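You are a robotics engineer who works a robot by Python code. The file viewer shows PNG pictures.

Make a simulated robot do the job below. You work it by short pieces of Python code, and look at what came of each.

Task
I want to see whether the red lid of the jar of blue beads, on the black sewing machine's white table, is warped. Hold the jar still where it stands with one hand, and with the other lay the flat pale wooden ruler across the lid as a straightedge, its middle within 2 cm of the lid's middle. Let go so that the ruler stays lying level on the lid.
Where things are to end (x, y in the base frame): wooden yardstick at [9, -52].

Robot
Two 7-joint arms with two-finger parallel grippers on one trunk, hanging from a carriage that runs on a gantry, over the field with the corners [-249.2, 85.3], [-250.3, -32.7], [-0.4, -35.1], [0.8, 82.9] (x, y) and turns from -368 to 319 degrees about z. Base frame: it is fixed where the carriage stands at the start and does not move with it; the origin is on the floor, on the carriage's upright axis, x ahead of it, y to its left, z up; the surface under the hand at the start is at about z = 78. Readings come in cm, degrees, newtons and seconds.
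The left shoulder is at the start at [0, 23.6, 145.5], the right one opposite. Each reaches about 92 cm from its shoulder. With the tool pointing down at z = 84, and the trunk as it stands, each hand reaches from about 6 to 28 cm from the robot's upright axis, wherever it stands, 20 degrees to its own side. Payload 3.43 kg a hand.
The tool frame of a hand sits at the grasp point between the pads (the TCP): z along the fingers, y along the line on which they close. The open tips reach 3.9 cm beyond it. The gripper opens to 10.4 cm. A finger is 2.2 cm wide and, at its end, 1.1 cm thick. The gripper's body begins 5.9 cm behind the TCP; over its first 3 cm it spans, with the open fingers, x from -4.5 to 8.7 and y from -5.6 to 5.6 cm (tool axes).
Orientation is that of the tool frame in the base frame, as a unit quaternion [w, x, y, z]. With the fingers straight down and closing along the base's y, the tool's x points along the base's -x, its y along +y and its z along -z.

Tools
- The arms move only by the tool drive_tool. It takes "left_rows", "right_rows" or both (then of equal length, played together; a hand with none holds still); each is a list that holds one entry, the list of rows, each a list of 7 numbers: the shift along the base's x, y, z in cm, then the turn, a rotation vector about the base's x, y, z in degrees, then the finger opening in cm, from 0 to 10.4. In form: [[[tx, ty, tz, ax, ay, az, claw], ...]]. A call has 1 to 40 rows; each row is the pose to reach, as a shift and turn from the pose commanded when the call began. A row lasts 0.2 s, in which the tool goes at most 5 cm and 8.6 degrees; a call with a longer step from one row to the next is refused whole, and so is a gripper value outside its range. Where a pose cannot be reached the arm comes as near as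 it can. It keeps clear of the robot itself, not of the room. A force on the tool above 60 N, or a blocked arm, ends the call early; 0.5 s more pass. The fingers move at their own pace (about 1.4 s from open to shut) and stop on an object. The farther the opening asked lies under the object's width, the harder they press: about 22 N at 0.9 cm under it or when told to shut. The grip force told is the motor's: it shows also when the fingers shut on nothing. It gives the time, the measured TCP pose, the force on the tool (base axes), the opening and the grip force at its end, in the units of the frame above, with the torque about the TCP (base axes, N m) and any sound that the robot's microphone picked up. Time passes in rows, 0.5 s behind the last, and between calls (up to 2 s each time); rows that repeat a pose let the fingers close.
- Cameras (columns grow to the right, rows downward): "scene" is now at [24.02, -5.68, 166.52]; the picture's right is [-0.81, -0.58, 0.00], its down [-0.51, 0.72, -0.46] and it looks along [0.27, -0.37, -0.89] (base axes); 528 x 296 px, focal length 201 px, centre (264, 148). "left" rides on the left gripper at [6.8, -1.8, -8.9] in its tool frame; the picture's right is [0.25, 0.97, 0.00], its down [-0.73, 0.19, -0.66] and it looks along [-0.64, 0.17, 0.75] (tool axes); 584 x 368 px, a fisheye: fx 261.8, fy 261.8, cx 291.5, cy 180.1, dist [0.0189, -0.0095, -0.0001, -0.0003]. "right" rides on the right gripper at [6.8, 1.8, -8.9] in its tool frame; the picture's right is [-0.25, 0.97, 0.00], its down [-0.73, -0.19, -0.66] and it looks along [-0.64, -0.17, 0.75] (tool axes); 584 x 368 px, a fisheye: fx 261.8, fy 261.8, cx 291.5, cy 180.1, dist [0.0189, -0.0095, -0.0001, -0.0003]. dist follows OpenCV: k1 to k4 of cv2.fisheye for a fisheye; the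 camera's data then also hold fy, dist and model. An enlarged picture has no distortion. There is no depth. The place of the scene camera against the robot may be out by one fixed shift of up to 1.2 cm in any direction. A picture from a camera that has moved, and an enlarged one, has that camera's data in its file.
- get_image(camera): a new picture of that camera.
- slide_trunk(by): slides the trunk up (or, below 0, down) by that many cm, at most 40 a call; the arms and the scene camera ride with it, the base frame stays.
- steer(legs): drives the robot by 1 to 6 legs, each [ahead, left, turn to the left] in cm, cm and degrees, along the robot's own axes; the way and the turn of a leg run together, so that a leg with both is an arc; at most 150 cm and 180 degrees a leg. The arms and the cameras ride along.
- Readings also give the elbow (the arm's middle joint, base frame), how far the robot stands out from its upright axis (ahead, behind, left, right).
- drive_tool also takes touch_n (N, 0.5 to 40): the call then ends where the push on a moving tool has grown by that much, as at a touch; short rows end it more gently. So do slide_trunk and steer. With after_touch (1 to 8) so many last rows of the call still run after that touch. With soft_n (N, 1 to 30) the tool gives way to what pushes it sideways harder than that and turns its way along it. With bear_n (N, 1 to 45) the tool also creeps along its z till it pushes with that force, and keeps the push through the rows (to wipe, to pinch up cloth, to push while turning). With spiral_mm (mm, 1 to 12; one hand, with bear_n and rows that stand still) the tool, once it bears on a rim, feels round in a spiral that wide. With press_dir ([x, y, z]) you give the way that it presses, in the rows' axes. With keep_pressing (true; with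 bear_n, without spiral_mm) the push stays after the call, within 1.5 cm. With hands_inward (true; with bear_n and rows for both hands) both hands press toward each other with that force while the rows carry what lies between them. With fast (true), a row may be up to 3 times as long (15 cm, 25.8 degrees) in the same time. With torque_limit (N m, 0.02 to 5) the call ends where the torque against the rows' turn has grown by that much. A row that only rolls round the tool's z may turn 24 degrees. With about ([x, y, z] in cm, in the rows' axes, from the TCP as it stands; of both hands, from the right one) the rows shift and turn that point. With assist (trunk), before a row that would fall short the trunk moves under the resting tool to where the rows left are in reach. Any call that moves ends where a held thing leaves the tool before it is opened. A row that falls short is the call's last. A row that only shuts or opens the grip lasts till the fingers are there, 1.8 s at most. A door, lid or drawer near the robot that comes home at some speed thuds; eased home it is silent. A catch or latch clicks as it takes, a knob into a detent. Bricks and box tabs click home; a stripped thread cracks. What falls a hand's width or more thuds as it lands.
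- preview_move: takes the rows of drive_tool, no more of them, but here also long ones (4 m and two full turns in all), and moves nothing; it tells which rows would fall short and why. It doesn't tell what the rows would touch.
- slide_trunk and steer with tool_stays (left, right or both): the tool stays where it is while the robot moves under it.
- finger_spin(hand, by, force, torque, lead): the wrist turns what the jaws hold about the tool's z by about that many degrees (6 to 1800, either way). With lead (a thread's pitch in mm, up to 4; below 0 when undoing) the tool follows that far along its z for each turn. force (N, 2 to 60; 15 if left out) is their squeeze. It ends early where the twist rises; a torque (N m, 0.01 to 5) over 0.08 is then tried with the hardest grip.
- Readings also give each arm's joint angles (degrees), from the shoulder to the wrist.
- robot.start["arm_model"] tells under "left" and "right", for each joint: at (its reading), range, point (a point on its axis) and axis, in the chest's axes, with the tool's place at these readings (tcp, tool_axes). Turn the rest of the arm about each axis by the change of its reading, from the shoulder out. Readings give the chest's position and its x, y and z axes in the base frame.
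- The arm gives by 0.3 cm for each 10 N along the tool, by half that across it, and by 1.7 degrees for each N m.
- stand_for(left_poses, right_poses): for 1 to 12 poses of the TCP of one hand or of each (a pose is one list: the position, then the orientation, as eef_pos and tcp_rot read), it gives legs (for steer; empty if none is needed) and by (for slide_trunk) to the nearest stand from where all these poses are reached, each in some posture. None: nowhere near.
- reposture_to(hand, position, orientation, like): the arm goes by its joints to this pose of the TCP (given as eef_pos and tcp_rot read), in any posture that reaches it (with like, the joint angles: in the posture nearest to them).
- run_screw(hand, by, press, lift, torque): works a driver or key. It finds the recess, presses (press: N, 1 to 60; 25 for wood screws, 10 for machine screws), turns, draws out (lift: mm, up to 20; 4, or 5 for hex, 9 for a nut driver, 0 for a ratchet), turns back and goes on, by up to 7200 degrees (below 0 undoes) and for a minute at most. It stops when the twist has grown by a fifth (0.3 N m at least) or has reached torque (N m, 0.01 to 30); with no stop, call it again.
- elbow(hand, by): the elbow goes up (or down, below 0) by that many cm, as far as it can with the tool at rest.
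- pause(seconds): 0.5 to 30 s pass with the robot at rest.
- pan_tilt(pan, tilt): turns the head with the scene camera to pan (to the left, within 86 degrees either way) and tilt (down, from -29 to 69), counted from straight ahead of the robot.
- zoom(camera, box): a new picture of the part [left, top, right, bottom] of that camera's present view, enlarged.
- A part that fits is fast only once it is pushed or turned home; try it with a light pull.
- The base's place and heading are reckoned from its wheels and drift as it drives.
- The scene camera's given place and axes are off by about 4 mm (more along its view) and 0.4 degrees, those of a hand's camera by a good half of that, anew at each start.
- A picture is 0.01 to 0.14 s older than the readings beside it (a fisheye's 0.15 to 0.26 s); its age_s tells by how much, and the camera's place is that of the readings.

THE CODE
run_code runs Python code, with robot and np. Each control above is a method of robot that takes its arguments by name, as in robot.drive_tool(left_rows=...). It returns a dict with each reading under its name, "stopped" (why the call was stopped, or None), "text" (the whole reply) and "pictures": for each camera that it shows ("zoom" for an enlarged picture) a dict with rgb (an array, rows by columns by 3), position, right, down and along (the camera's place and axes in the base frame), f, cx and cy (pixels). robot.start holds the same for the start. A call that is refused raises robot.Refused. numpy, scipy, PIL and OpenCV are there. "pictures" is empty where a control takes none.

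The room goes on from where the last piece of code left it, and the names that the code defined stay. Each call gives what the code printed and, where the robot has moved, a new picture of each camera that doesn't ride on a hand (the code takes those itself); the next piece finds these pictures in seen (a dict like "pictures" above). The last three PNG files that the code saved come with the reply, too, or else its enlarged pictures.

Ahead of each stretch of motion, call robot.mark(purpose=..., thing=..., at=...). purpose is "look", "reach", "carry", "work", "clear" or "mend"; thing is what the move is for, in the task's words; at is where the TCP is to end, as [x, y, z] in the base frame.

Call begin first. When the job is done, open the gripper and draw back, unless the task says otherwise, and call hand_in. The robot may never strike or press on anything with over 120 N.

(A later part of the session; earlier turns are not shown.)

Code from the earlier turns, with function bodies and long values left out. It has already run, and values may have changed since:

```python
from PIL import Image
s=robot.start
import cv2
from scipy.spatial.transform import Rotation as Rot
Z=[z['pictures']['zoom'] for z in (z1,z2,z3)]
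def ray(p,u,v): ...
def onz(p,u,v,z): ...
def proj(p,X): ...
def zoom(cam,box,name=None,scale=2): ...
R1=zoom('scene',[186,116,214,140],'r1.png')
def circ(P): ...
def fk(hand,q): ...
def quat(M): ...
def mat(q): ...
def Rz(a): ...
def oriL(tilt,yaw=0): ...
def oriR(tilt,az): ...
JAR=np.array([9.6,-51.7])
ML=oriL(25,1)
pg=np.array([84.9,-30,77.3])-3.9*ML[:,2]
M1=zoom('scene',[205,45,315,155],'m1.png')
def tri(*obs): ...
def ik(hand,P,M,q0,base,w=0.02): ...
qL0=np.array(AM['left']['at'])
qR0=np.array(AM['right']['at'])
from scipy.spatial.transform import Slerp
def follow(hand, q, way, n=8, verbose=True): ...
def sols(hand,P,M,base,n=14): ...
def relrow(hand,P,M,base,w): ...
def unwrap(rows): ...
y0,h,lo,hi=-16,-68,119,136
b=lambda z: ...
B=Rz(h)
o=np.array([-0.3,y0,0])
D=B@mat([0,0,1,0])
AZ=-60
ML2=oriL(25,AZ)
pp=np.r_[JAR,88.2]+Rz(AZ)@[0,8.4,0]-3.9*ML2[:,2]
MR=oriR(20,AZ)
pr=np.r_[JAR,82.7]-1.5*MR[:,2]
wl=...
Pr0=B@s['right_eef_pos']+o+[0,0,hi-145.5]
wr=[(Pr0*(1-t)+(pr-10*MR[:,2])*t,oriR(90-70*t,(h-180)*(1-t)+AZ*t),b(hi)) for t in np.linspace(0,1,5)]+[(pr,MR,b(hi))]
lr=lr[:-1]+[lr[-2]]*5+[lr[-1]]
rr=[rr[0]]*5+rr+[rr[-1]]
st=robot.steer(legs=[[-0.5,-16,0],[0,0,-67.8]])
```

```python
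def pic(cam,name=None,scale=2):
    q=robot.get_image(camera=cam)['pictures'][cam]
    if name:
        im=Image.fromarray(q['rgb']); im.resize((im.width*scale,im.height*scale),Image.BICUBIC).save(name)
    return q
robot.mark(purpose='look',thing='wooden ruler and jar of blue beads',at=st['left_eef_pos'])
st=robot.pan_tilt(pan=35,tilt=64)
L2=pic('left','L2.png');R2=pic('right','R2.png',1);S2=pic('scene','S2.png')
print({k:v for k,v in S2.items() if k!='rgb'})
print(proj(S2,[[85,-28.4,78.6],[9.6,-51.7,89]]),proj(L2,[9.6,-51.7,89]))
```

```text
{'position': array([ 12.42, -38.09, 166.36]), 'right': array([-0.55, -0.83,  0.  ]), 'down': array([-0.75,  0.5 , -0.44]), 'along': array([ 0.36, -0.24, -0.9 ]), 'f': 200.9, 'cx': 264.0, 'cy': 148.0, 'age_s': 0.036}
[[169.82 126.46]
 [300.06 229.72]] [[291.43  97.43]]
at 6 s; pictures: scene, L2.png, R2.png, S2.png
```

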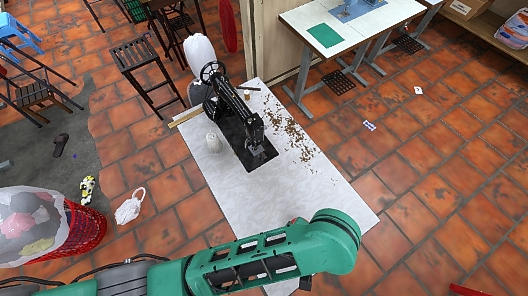

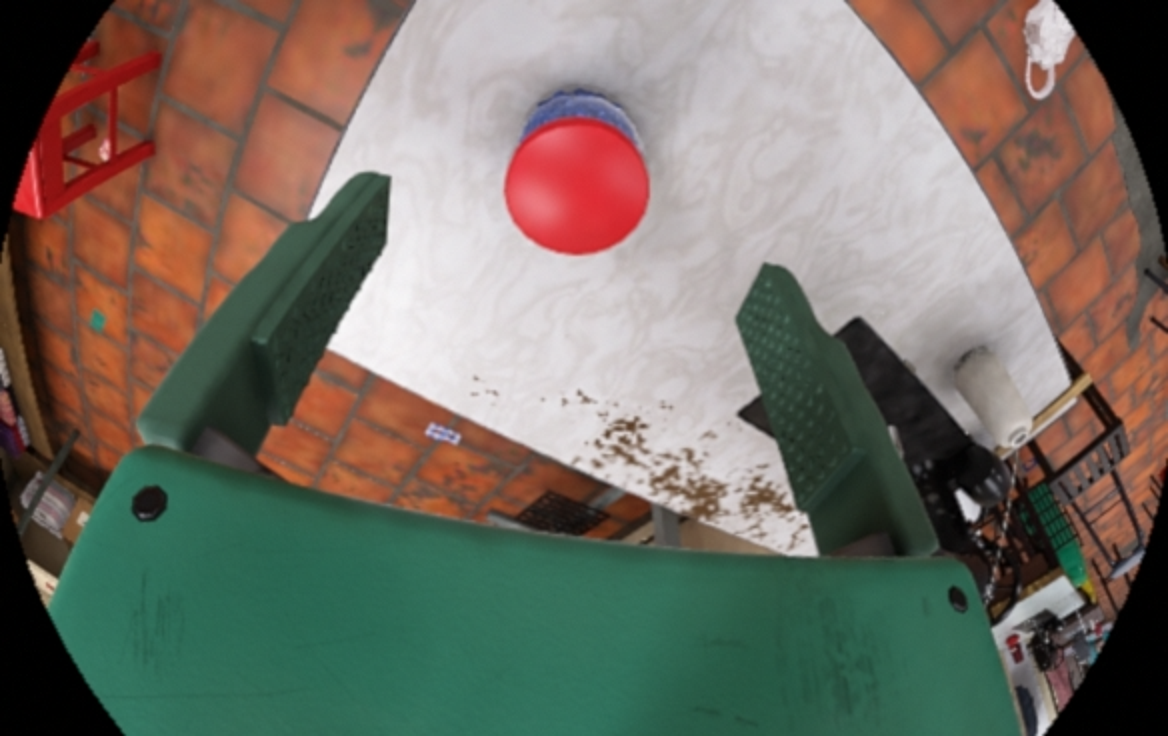

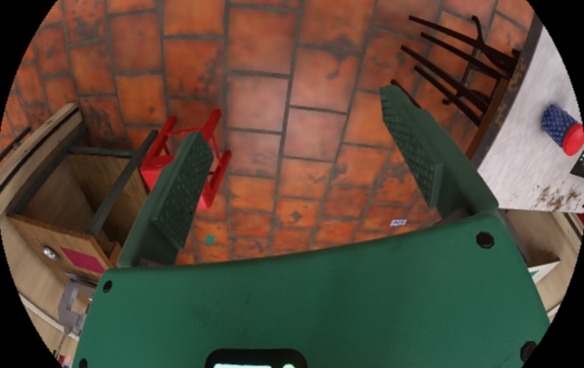

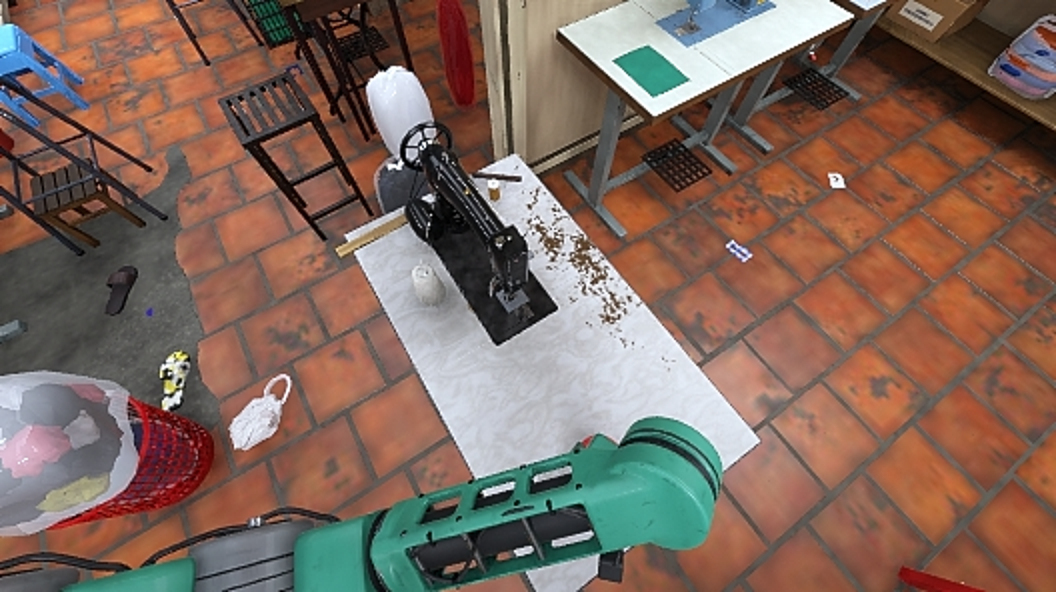

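```python
A1=zoom('scene',[162,95,222,135],'a1.png')
A2=zoom('scene',[195,60,275,150],'a2.png')
A3=zoom('left',[240,35,340,135],'a3.png',1)
A4=zoom('right',[530,95,583,165])
def redmask(q):
    a=q['rgb'].astype(int);m=((a[...,0]-a[...,1]>55)&(a[...,0]-a[...,2]>50)&(a[...,2]>=a[...,1]-6)).astype(np.uint8)
    cs,_=cv2.findContours(m,cv2.RETR_EXTERNAL,cv2.CHAIN_APPROX_NONE);return max(cs,key=cv2.contourArea)[:,0].astype(float)
c=redmask(A3);cy_=c[:,1].mean();far=c[c[:,1]>cy_+10][::8];near=c[c[:,1]<cy_-60][::8]
for z in (87,88,88.5,89,89.5,90): print(z,circ(np.array([onz(A3,*uv,z) for uv in far])),circ(np.array([onz(A3,*uv,z) for uv in near])))
```

```text
87 [  9.74 -52.5    4.37   0.01] [  9.4  -52.01   4.15   0.01]
88 [  9.5  -52.15   4.22   0.01] [  9.18 -51.67   4.01   0.01]
88.5 [  9.38 -51.97   4.15   0.01] [  9.06 -51.51   3.94   0.01]
89 [  9.26 -51.8    4.07   0.01] [  8.95 -51.34   3.87   0.01]
89.5 [  9.14 -51.63   4.     0.01] [  8.83 -51.17   3.8    0.01]
90 [  9.03 -51.45   3.92   0.01] [  8.72 -51.01   3.73   0.01]
at 6 s; pictures: a1.png, a2.png, a3.png
```

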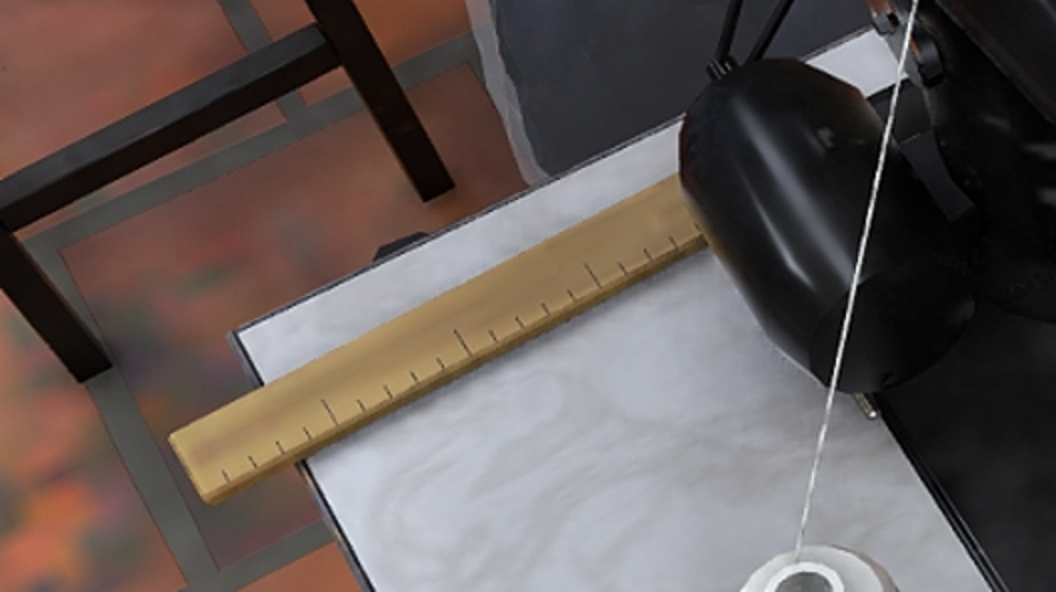

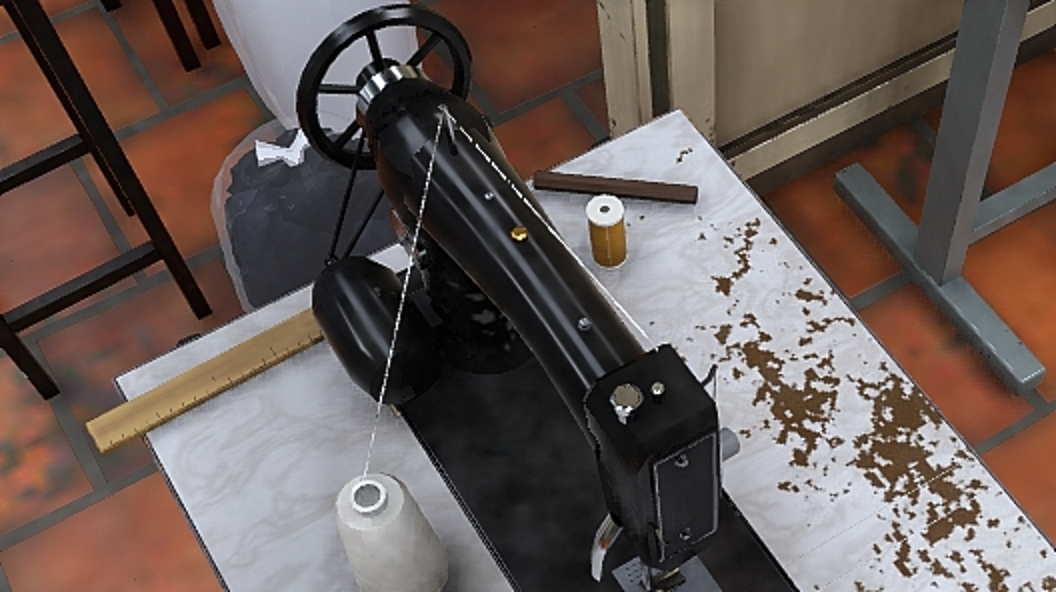

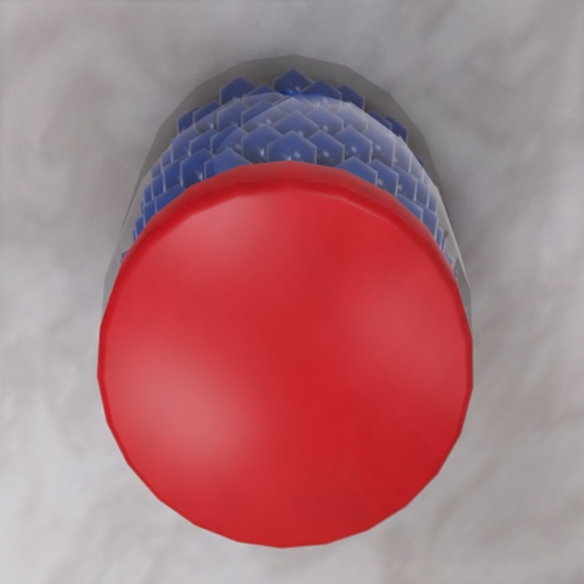

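```python
print('pulley',tri((Z[1],260,42),(A1,360,34)))
print('head top',tri((M1,333,133),(A2,312.5,198.5)))
print('t5',tri((R1,285,149),(A1,167.5,212)),'t10',tri((R1,365.5,66),(A1,234,177.5)))
for z in (78.6,79): 
  for n,uv in dict(A=(167,437),B=(203,494),t1=(229,482),t5=(335,424),t10=(468,355),t15=(601,287),l=(678,174)).items(): print(n,onz(A1,uv[0]/2,uv[1]/2,z))
for uv in [(231,333),(300,462),(366,590),(211,505)]: print(onz(A1,uv[0]/2,uv[1]/2,78))
from scipy.interpolate import PchipInterpolator, CubicSpline
def ease(n):
    t=np.arange(1,n+1)/n; v=np.minimum(1,np.minimum(t-.5/n,1-t+.5/n)/.25)+.03; return np.cumsum(v)/v.sum()
def rows(hand,poses,st):
    P0=np.array(st[hand+'_eef_pos']);M0=mat(st[hand+'_tcp_rot'])
    return unwrap([[*map(float,np.array(P)-P0),*map(float,np.degrees(Rot.from_matrix(M@M0.T).as_rotvec())),float(w)] for P,M,w in poses])
def bez(C,t):
    C=[np.array(c,float) for c in C]
    while len(C)>1: C=[a*(1-t)+b_*t for a,b_ in zip(C[:-1],C[1:])]
    return C[0]
def curve(hand,st,C,M1_,w0,w1,n):
    sl=Slerp([0,1],Rot.from_matrix([mat(st[hand+'_tcp_rot']),M1_]))
    return [(bez([st[hand+'_eef_pos']]+list(C),t),sl(min(t,1)).as_matrix(),min(10.4,w0+(w1-w0)*t)) for t in ease(n)]
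def steps(r):
    a=np.vstack([np.zeros(7),r]);d=np.diff(a,axis=0);return np.linalg.norm(d[:,:3],axis=1).max().round(2),np.linalg.norm(d[:,3:6],axis=1).max().round(2)
pre=pg-8*ML[:,2]
lr=rows('left',curve('left',st,[[40,-40,113],pre+[0,0,26]],ML,10.4,6,22),st)
print(steps(lr),robot.preview_move(left_rows=[lr])['text'])
```

```text
pulley (array([ 84.33, -50.07,  85.48]), array([0.17, 0.17]))
head top (array([ 49.59, -56.59, 104.71]), array([0.08, 0.08]))
t5 (array([ 82.54, -33.05,  80.2 ]), array([0.11, 0.11])) t10 (array([ 82.6 , -38.02,  80.27]), array([0.1, 0.1]))
A [ 86.73 -27.9   78.6 ]
B [ 83.84 -28.06  78.6 ]
t1 [ 83.8  -28.99  78.6 ]
t5 [ 83.99 -32.98  78.6 ]
t10 [ 84.08 -38.04  78.6 ]
t15 [ 84.13 -43.21  78.6 ]
l [ 87.13 -47.71  78.6 ]
A [ 86.39 -27.95  79.  ]
B [ 83.52 -28.1   79.  ]
t1 [ 83.48 -29.03  79.  ]
t5 [ 83.66 -33.01  79.  ]
t10 [ 83.75 -38.04  79.  ]
t15 [ 83.81 -43.19  79.  ]
l [ 86.79 -47.66  79.  ]
[ 90.12 -31.39  78.  ]
[ 83.69 -31.31  78.  ]
[ 77.63 -31.15  78.  ]
[ 83.76 -28.05  78.  ]
(np.float64(5.39), np.float64(1.92)) every row is in reach
at 6 s; pictures: scene
```

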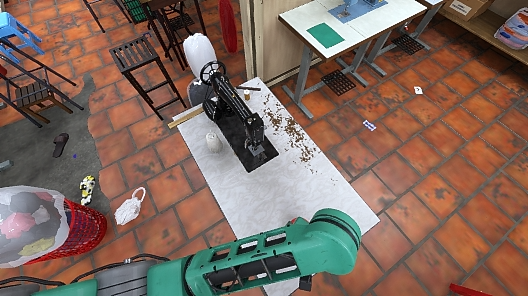

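```python
ML=oriL(25,1.2); pg=np.array([85.2,-29.6,77.3])-3.9*ML[:,2]; pre=pg-8*ML[:,2]
robot.mark(purpose='reach',thing='wooden ruler',at=[float(v) for v in pg])
lr=rows('left',curve('left',st,[[42,-39,113],pre+[0,0,26]],ML,10.4,6,25),st);print(steps(lr))
st=robot.drive_tool(left_rows=[lr]);print(st['stopped'],st['left_eef_pos'],st['left_tcp_rot'],st['left_elbow'],st['chest position'])
L3=pic('left','L3.png',1)
uv=proj(L3,[85.2,-33,78.5])[0];print(uv)
L3z=zoom('left',[uv[0]-40,uv[1]-45,uv[0]+40,uv[1]+45],'L3z.png',1)
if st['stopped'] is None and np.linalg.norm(np.array(st['left_eef_pos'])-pre-[0,0,26])<1:
    st=robot.slide_trunk(by=-26);print(st['text'])
    L4=pic('left','L4.png')
```

```text
(np.float64(4.62), np.float64(1.69))
None [84.93, -24.39, 114.06] [0.154, 0.683, 0.698, -0.151] [47.53, -10.55, 129.55] [-0.43, -15.69, 145.13]
[304.12  -7.94]
Traceback (most recent call last):
  File "code14", line 8, in <module>
    L3z=zoom('left',[uv[0]-40,uv[1]-45,uv[0]+40,uv[1]+45],'L3z.png',1)
  File "code3", line 3, in zoom
    q=robot.zoom(camera=cam,box=[float(b) for b in box])['pictures']['zoom']
      ~~~~~~~~~~^^^^^^^^^^^^^^^^^^^^^^^^^^^^^^^^^^^^^^^^
Refused: -52.94019561394978 is not a number from 0 to 368
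at 12 s; pictures: scene, L3.png
```

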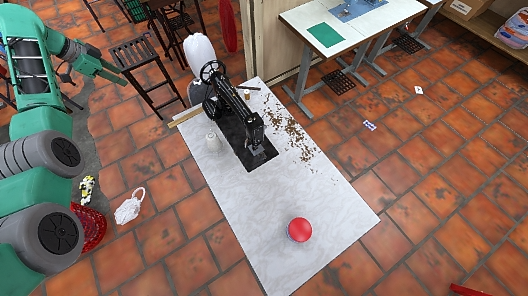

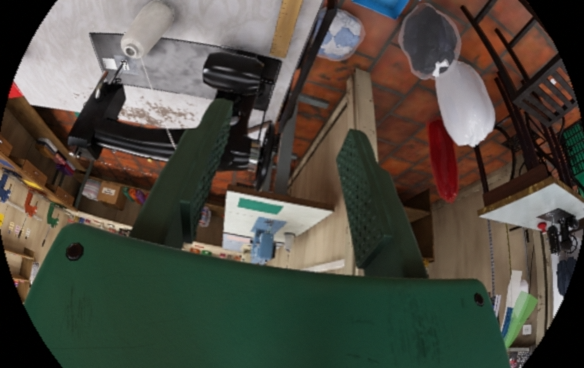

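```python
def zoomat(cam,P,half,name=None,scale=1):
    q=pic(cam);H,W=q['rgb'].shape[:2];uv=proj(q,P)[0]
    return zoom(cam,[max(0,uv[0]-half),max(0,uv[1]-half),min(W,uv[0]+half),min(H,uv[1]+half)],name,scale)
J3=zoomat('scene',[9.3,-51.7,86],25,'J3.png',2)
L3z=zoom('left',[250,0,330,80])
st=robot.slide_trunk(by=-26);print(st['text'])
L4=pic('left','L4.png')
L4z=zoomat('left',[85.2,-36,78.5],85,'L4z.png',2)
```

```text
time_s: 15.4
left_eef_pos: [85.03, -24.43, 88.03]
left_tcp_rot: [0.153, 0.683, 0.698, -0.15]
left_force: [0.2, 0.2, 0.5]
left_torque: [0.02, 0.0, -0.01]
left_width: 5.95
left_grasp_force: 0.0
left_joint angles: [61.1, 39.3, 22.9, 40.4, 66.2, -120.9, -35.4]
left_elbow: [47.24, -10.43, 103.24]
right_eef_pos: [-54.26, -50.78, 84.14]
right_tcp_rot: [0.0, 0.563, 0.826, 0.0]
right_force: [0.3, -0.1, -0.1]
right_torque: [0.02, 0.0, 0.0]
right_width: 10.38
right_grasp_force: 0.0
right_joint angles: [71.7, -25.6, 59.9, 79.3, 117.9, 150.3, 46.2]
right_elbow: [-26.48, -27.9, 93.74]
trunk travel left (down, up): [-20.9, 43.1]
robot x, y, heading: [-0.72, -15.81, -68.5]
stands out: [42.8, 9.6, 85.5, 69.3]
chest position: [-0.36, -15.68, 119.84]
chest axes: [[0.3652, -0.9309, 0.0], [0.9309, 0.3652, 0.0001], [-0.0001, 0.0, 1.0]]
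head pan, tilt: [34.9, 64.0]
at 15 s; pictures: scene, J3.png, L4.png, L4z.png
```

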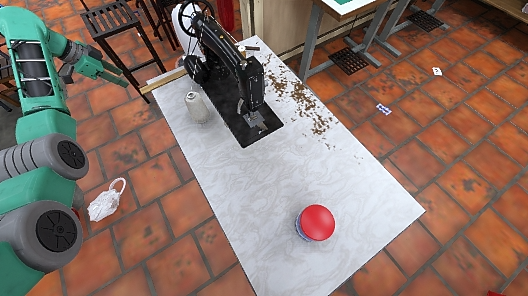

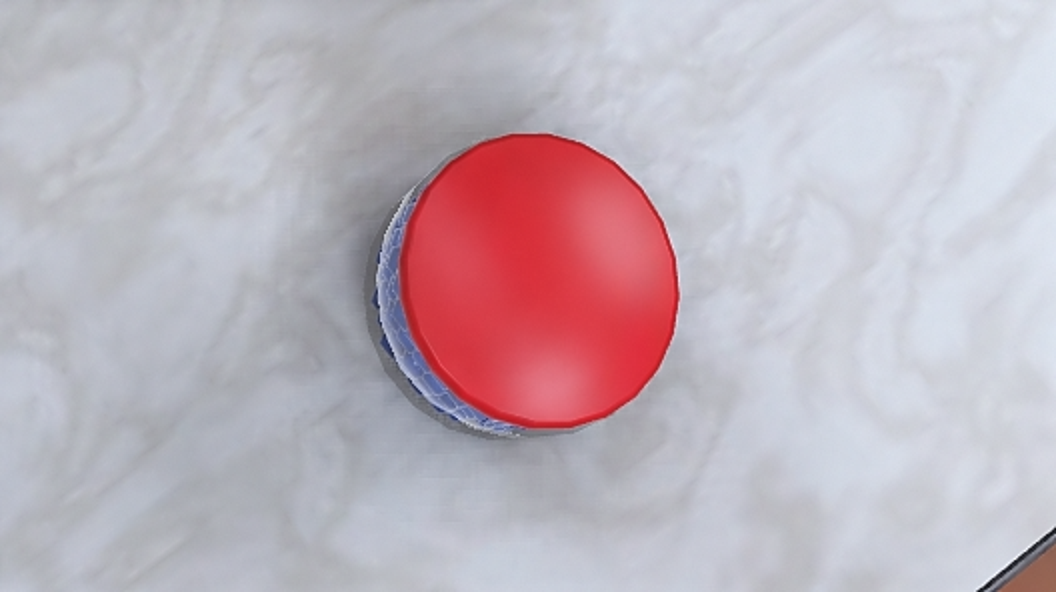

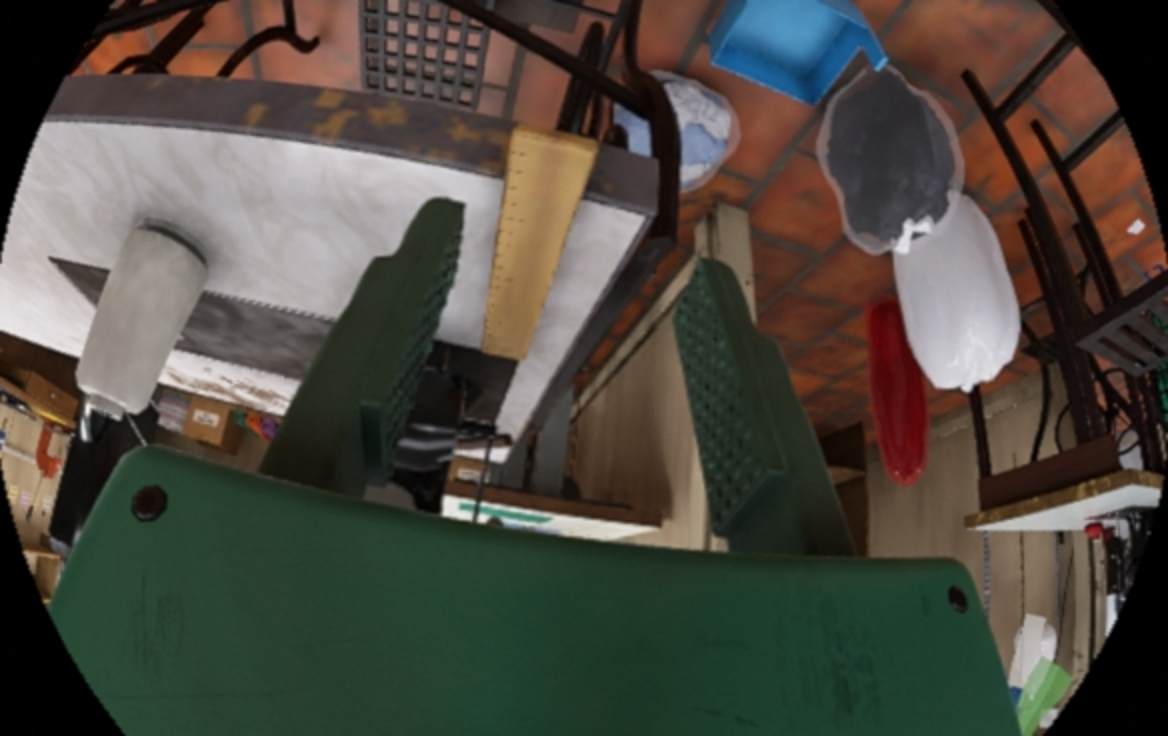

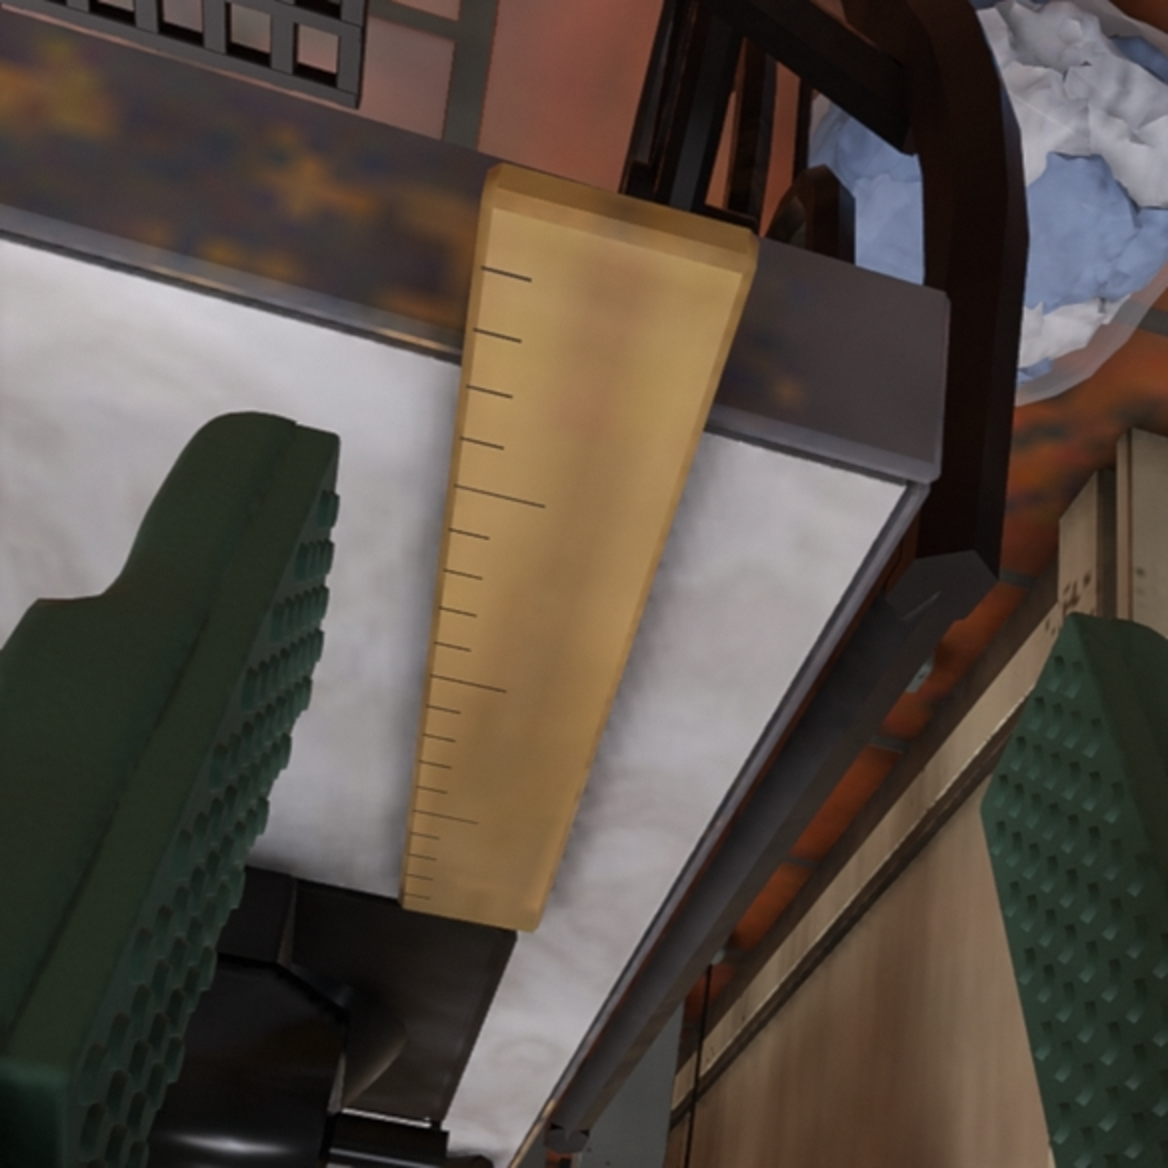

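```python
pts=dict(t1=(482,267),t5=(455,486),t10=(431,676),t15=(413,811),t19=(405,894),nl=(486,205),nr=(752,275),fl=(400,909),fr=(538,933))
for z in (78.3,78.6,78.9):
    P={n:onz(L4z,u/2,v/2,z) for n,(u,v) in pts.items()}
    print(z,{n:p[:2] for n,p in P.items()},np.linalg.norm(P['t1']-P['t10']).round(2),np.linalg.norm(P['t1']-P['t19']).round(2))
for uv in [(460,352),(708,420),(935,480),(0,226),(493,163),(755,228)]: print(onz(L4z,uv[0]/2,uv[1]/2,78))
Mn=mat(st['left_tcp_rot']);Pn=np.array(st['left_eef_pos'])
print(2*proj(L4z,[Pn+Mn@[x,y,3.9] for y in (-2.975,2.975) for x in (1.1,-1.1)]))
for uv in [(340,435),(1072,615),(981,815)]:
    o_,d=ray(L4z,uv[0]/2,uv[1]/2);o_=Mn.T@(o_-Pn);d=Mn.T@d;print(o_+d*(3.9-o_[2])/d[2])
A5=zoomat('scene',[85,-30,81],20,'a5.png',2)
print(2*proj(A5,[Pn+Mn@[0,y,3.9] for y in (-2.975,2.975)]))
J4=zoomat('scene',[9.3,-51.7,86],30,'J4.png',2)
```

```text
78.3 {'t1': array([ 82.3 , -29.32]), 't5': array([ 82.42, -33.51]), 't10': array([ 82.57, -38.72]), 't15': array([ 82.69, -43.93]), 't19': array([ 82.86, -48.07]), 'nl': array([ 82.23, -28.39]), 'nr': array([ 85.45, -28.29]), 'fl': array([ 82.82, -48.96]), 'fr': array([ 86.06, -48.73])} 9.4 18.75
78.6 {'t1': array([ 82.31, -29.03]), 't5': array([ 82.43, -33.13]), 't10': array([ 82.58, -38.24]), 't15': array([ 82.7 , -43.35]), 't19': array([ 82.86, -47.4 ]), 'nl': array([ 82.24, -28.12]), 'nr': array([ 85.4 , -28.02]), 'fl': array([ 82.82, -48.28]), 'fr': array([ 86.  , -48.05])} 9.21 18.38
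78.9 {'t1': array([ 82.33, -28.74]), 't5': array([ 82.45, -32.75]), 't10': array([ 82.58, -37.76]), 't15': array([ 82.7 , -42.76]), 't19': array([ 82.87, -46.74]), 'nl': array([ 82.26, -27.84]), 'nr': array([ 85.35, -27.75]), 'fl': array([ 82.82, -47.59]), 'fr': array([ 85.94, -47.37])} 9.03 18.01
[ 82.18 -31.15  78.  ]
[ 85.62 -31.17  78.  ]
[ 88.94 -31.14  78.  ]
[ 76.32 -31.12  78.  ]
[ 82.22 -28.05  78.  ]
[ 85.34 -27.88  78.  ]
[[ 402.05  378.27]
 [ 370.97  605.6 ]
 [1066.77  544.22]
 [ 977.71  742.07]]
[ 0.47 -3.42  3.9 ]
[0.45 3.31 3.9 ]
[-1.93  3.33  3.9 ]
[[335.72 335.81]
 [257.35 187.16]]
at 15 s; pictures: a5.png, J4.png
```

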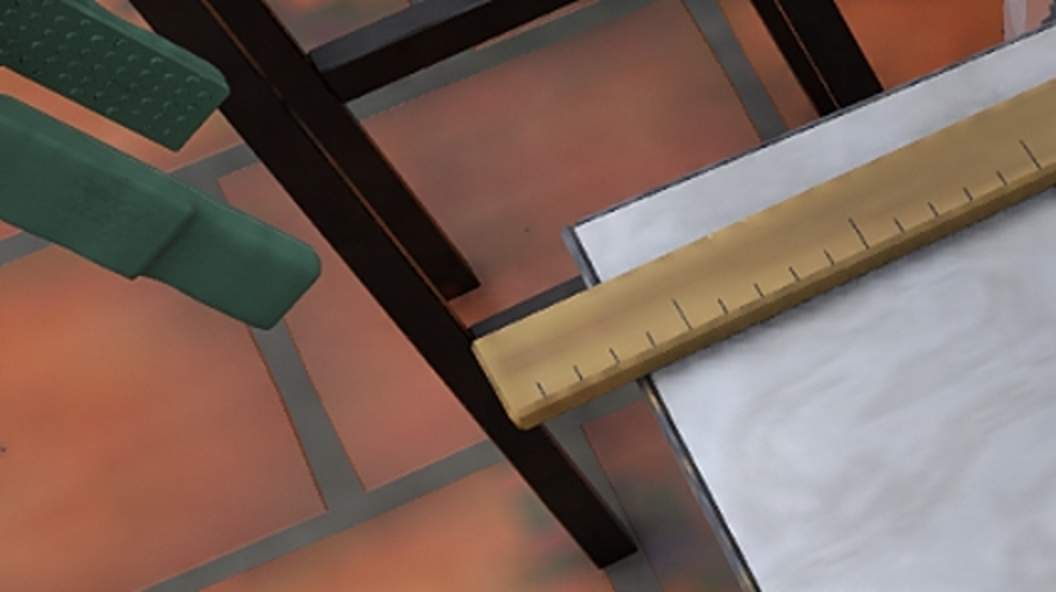

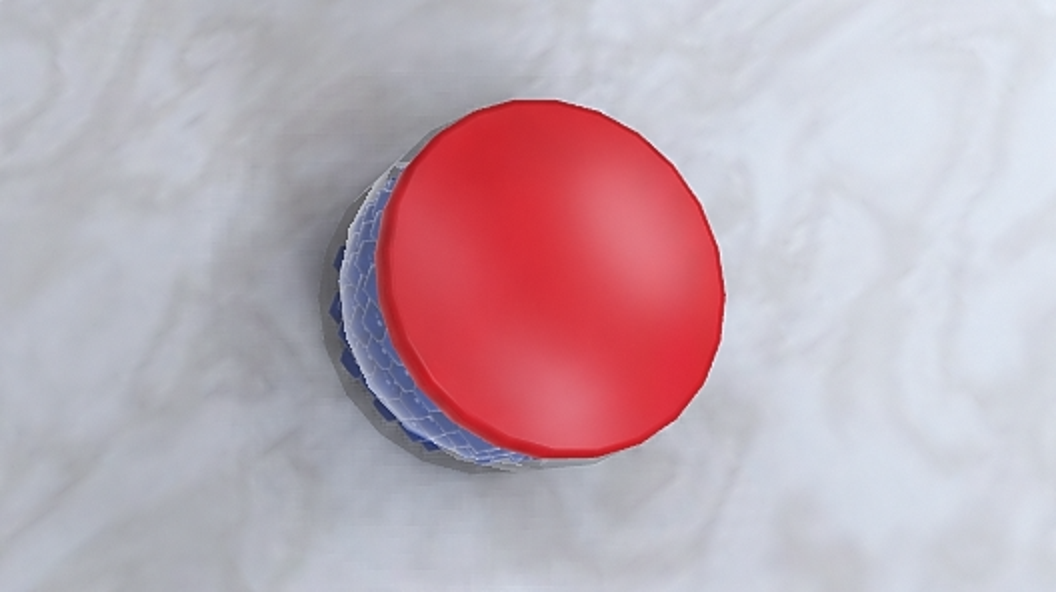

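```python
def toolray(p,u,v,P,M):
    o_,d=ray(p,u,v);return M.T@(o_-P),M.T@d
P2=np.array([6.91,-47.93,107.56]);M2_=mat([0,.564,.826,0])
for z in (2.4,3.0,3.9):
    print(z,'open',[(lambda o_,d:(o_+d*(z-o_[2])/d[2])[:2])(*toolray(L2,u/2,v/2,P2,M2_)) for u,v in [(390,177),(387,243),(765,263),(736,320)]])
    print(z,'6cm ',[(lambda o_,d:(o_+d*(z-o_[2])/d[2])[:2])(*toolray(L4,u/2,v/2,Pn,Mn)) for u,v in [(465,204),(701,258),(673,315)]])
# scene view: where do the rays meet the finger's planes?
for n,uv,y in [('far+x',(228,92),2.975),('far-x',(178,150),2.975),('near a',(322,268),-2.975),('near b',(268,329),-4.0)]:
    o_,d=toolray(A5,uv[0]/2,uv[1]/2,Pn,Mn);print(n,o_+d*(y-o_[1])/d[1])
for n,uv in dict(t1=(545,397),t5=(691,329),t10=(867,248)).items():
    print(n,onz(A5,uv[0]/2,uv[1]/2,78.9),tri((A5,uv[0]/2,uv[1]/2),(L4z,pts[n][0]/2,pts[n][1]/2)))
Image.fromarray(L3z['rgb']).save('L3z.png')
```

```text
2.4 open [array([ 1.66, -5.14]), array([-0.16, -5.1 ]), array([1.71, 4.35]), array([-0.19,  4.38])]
2.4 6cm  [array([ 1.17, -3.26]), array([1.19, 2.73]), array([-0.69,  2.66])]
3.0 open [array([ 1.39, -5.32]), array([-0.53, -5.27]), array([1.44, 4.68]), array([-0.57,  4.71])]
3.0 6cm  [array([ 0.87, -3.34]), array([0.9 , 2.96]), array([-1.08,  2.9 ])]
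3.9 open [array([ 0.97, -5.58]), array([-1.09, -5.54]), array([1.03, 5.18]), array([-1.13,  5.2 ])]
3.9 6cm  [array([ 0.43, -3.45]), array([0.46, 3.32]), array([-1.67,  3.25])]
far+x [-1.9   2.97  1.92]
far-x [0.09 2.97 1.97]
near a [-1.47 -2.97  2.57]
near b [ 0.12 -4.    1.95]
t1 [ 83.83 -28.92  78.9 ] (array([ 82.61, -28.75,  79.45]), array([0.48, 0.48]))
t5 [ 83.95 -32.99  78.9 ] (array([ 82.74, -32.8 ,  79.38]), array([0.5, 0.5]))
t10 [ 84.06 -38.04  78.9 ] (array([ 82.88, -37.82,  79.33]), array([0.49, 0.49]))
at 15 s; pictures: L3z.png
```

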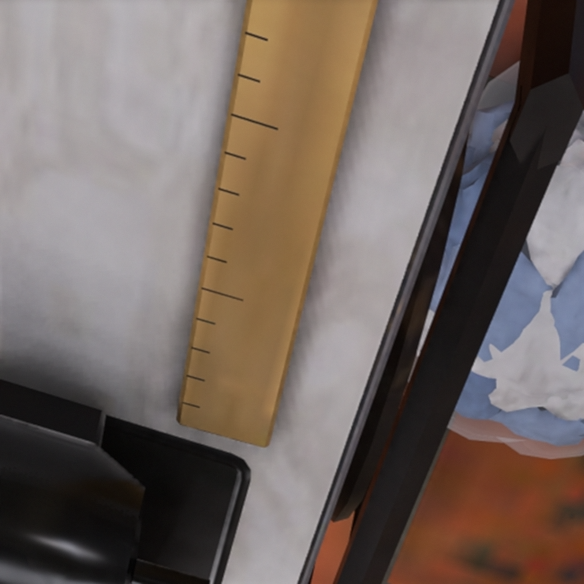

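```python
for n,uv in dict(t10=(231,114),t15=(202,288),t19=(183,403)).items(): print(n,tri((L3z,*uv),(L4z,pts[n][0]/2,pts[n][1]/2)))
ML=oriL(25,1.7)
pg=np.array([84.1,-29.2,77.75])-2.25*ML[:,2];print(pg)
robot.mark(purpose='reach',thing='wooden ruler',at=[float(v) for v in pg])
lr=rows('left',curve('left',st,[pg-4*ML[:,2],pg],ML,5,5,10),st);print(steps(lr),robot.preview_move(left_rows=[lr])['text'])
st=robot.drive_tool(left_rows=[lr],touch_n=5);print(st['text'])
L5=pic('left','L5.png')
L5z=zoomat('left',[84.2,-32,78.9],100,'L5z.png',2)
A6=zoomat('scene',[85,-30,80],20,'a6.png',2)
```

```text
t10 (array([ 82.53, -37.74,  78.91]), array([0.06, 0.06]))
t15 (array([ 82.66, -42.74,  78.91]), array([0.04, 0.04]))
t19 (array([ 82.81, -46.77,  78.88]), array([0.06, 0.06]))
[ 84.07 -28.25  79.79]
(np.float64(1.29), np.float64(0.07)) every row is in reach
time_s: 19.6
left_eef_pos: [84.02, -28.16, 79.9]
left_tcp_rot: [0.156, 0.681, 0.699, -0.153]
left_force: [-0.2, -0.3, -0.3]
left_torque: [0.01, 0.0, -0.04]
left_width: 4.96
left_grasp_force: 0.0
left_joint angles: [57.7, 39.7, 15.1, 38.1, 58.0, -105.8, -44.1]
left_elbow: [46.9, -11.92, 100.88]
right_eef_pos: [-54.28, -50.78, 84.12]
right_tcp_rot: [0.0, 0.563, 0.826, 0.0]
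right_force: [-0.2, 0.0, -0.6]
right_torque: [0.01, 0.0, 0.0]
right_width: 10.38
right_grasp_force: 0.1
right_joint angles: [71.7, -25.6, 59.8, 79.4, 118.0, 150.2, 46.3]
right_elbow: [-26.48, -27.9, 93.74]
left joints allow a turn about the tool's z of: [130.0, -220.0]
trunk travel left (down, up): [-20.9, 43.1]
robot x, y, heading: [-0.72, -15.81, -68.5]
stands out: [45.7, 9.8, 83.6, 69.3]
chest position: [-0.36, -15.67, 119.83]
chest axes: [[0.3652, -0.9309, 0.0], [0.9309, 0.3652, 0.0], [0.0, 0.0, 1.0]]
head pan, tilt: [34.9, 64.0]
at 20 s; pictures: scene, L5.png, L5z.png, a6.png
```

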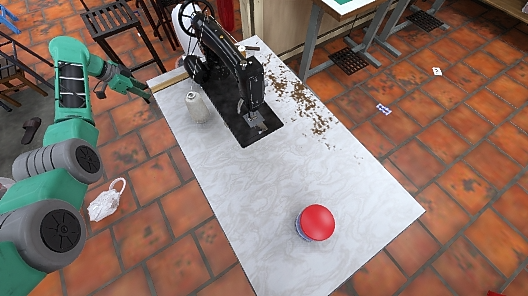

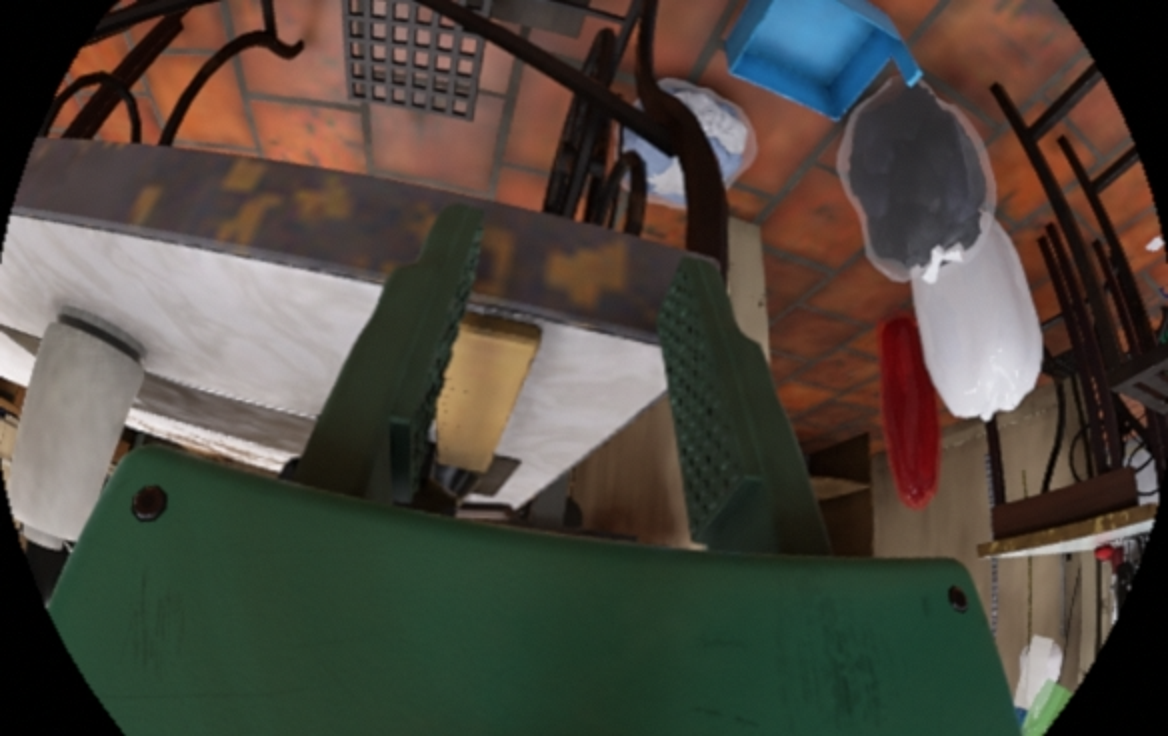

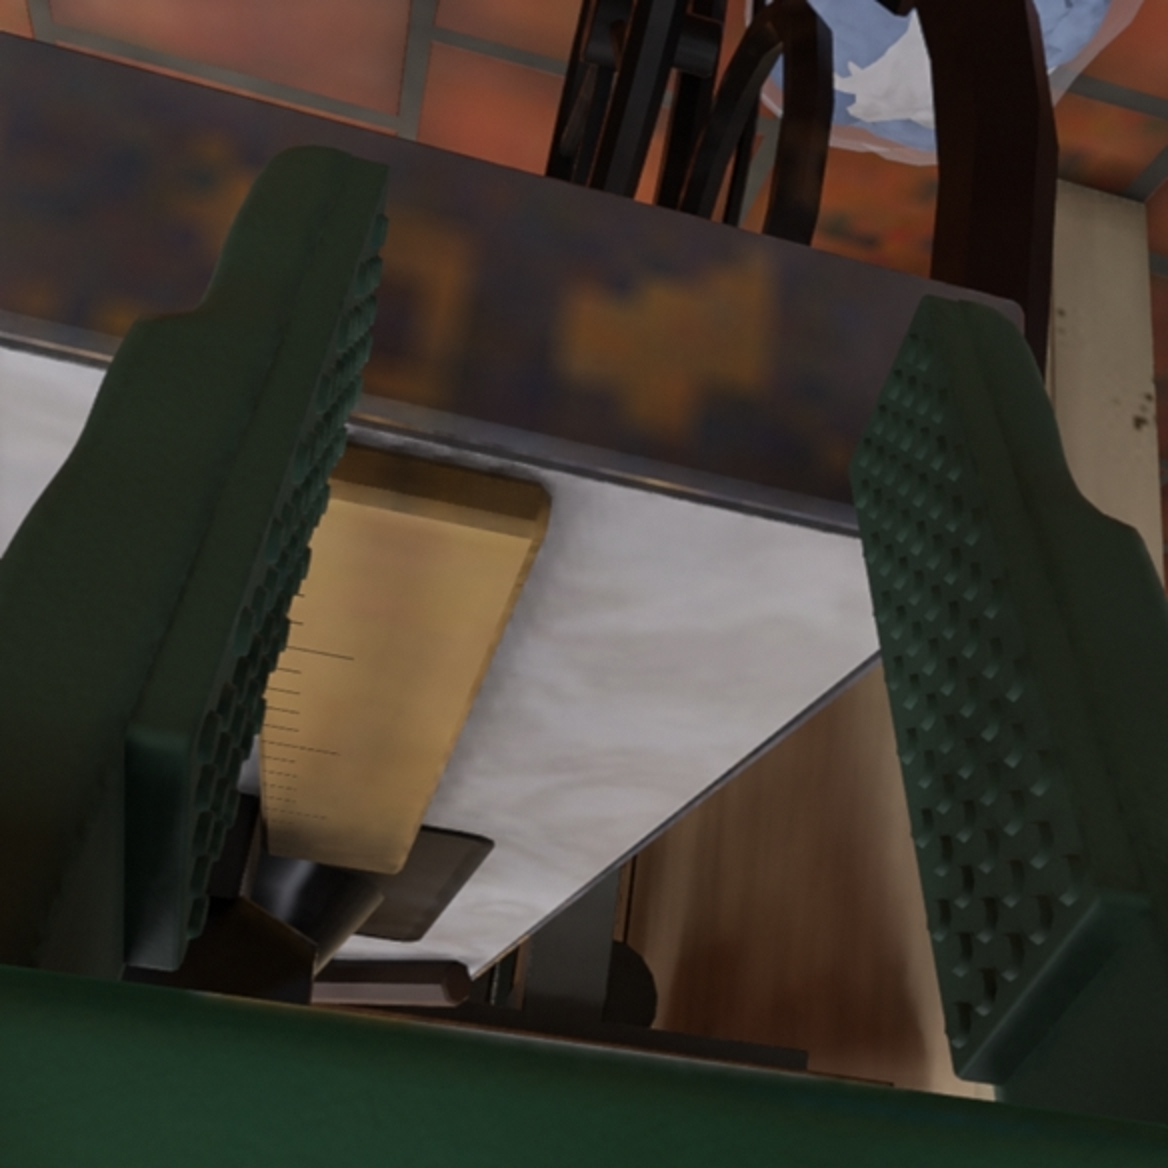

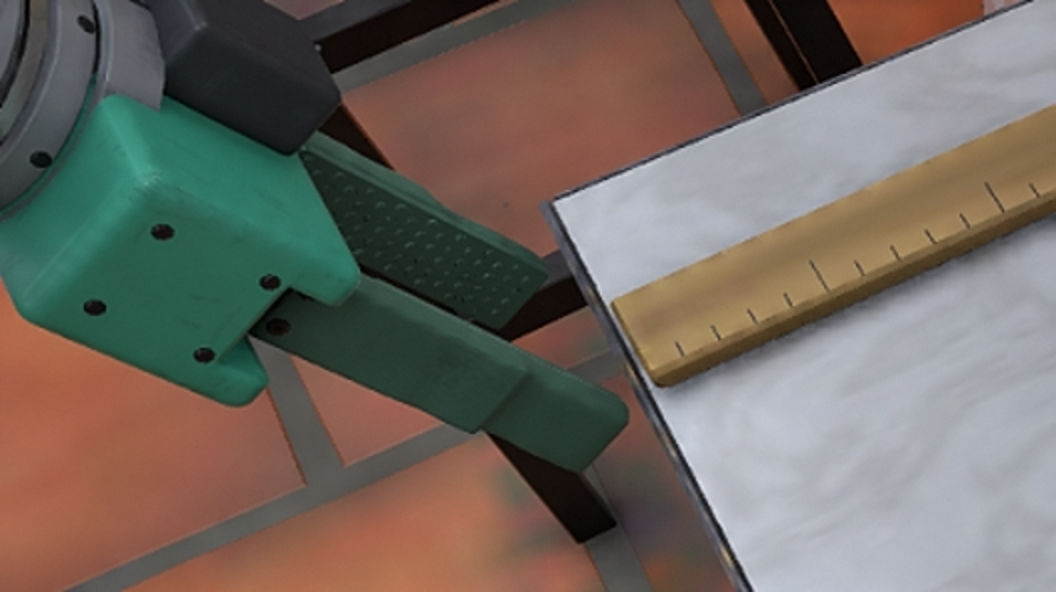

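```python
for n,uv in dict(nr=(540,540),fr=(402,874),fl=(269,855),t5in=(353,659),t10=(263,741),t10in=(340,754),t15in=(327,818)).items(): print(n,onz(L5z,uv[0]/2,uv[1]/2,78.9))
for n,uv in dict(t5in=(545,506),t10in=(506,691),t15in=(478,823)).items(): print('old',n,onz(L4z,uv[0]/2,uv[1]/2,78.9))
for n,uv in dict(A=(612,301),t1=(683,355),t5=(828,290),t10=(1003,212)).items(): print('scene',n,onz(A6,uv[0]/2,uv[1]/2,78.9))
print('corner',onz(A6,553/2,202/2,78.3),onz(A5,574/2,227/2,78.3))
for z in (78,78.15,78.3,78.45):
    print(z,'white edge',onz(L5z,700/2,503/2,z),onz(L4z,800/2,456/2,z),'bed corner',onz(L5z,494/2,841/2,z),onz(L3z,249,458,z),'ruler bottom',onz(L5z,440/2,464/2,z),onz(L5z,440/2,516/2,78.9))
K1=zoomat('left',[83.5,-48,79],35,'k1.png',2)
K2=zoomat('scene',[84,-42,80],28,'k2.png',2)
```

```text
nr [ 83.41 -31.24  78.9 ]
fr [ 83.7  -50.55  78.9 ]
fl [ 80.67 -50.82  78.9 ]
t5in [ 81.74 -36.14  78.9 ]
t10 [ 80.55 -41.1   78.9 ]
t10in [ 81.81 -41.06  78.9 ]
t15in [ 81.79 -46.02  78.9 ]
old t5in [ 83.72 -32.69  78.9 ]
old t10in [ 83.86 -37.69  78.9 ]
old t15in [ 83.99 -42.68  78.9 ]
scene A [ 84.9 -31.7  78.9]
scene t1 [ 82.02 -32.62  78.9 ]
scene t5 [ 82.04 -36.7   78.9 ]
scene t10 [ 82.04 -41.75  78.9 ]
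corner [ 89.99 -31.52  78.3 ] [ 90.01 -31.55  78.3 ]
78 white edge [ 85.11 -31.36  78.  ] [ 87.02 -31.38  78.  ] bed corner [ 85.57 -49.63  78.  ] [ 85.32 -48.81  78.  ] ruler bottom [ 82.26 -31.78  78.  ] [ 82.35 -31.18  78.9 ]
78.15 white edge [ 85.05 -31.08  78.15] [ 86.98 -31.22  78.15] bed corner [ 85.5  -48.95  78.15] [ 85.31 -48.69  78.15] ruler bottom [ 82.25 -31.49  78.15] [ 82.35 -31.18  78.9 ]
78.3 white edge [ 84.98 -30.8   78.3 ] [ 86.94 -31.05  78.3 ] bed corner [ 85.42 -48.28  78.3 ] [ 85.3  -48.57  78.3 ] ruler bottom [ 82.25 -31.2   78.3 ] [ 82.35 -31.18  78.9 ]
78.45 white edge [ 84.91 -30.52  78.45] [ 86.9  -30.89  78.45] bed corner [ 85.34 -47.61  78.45] [ 85.3  -48.44  78.45] ruler bottom [ 82.24 -30.91  78.45] [ 82.35 -31.18  78.9 ]
at 20 s; pictures: k1.png, k2.png
```

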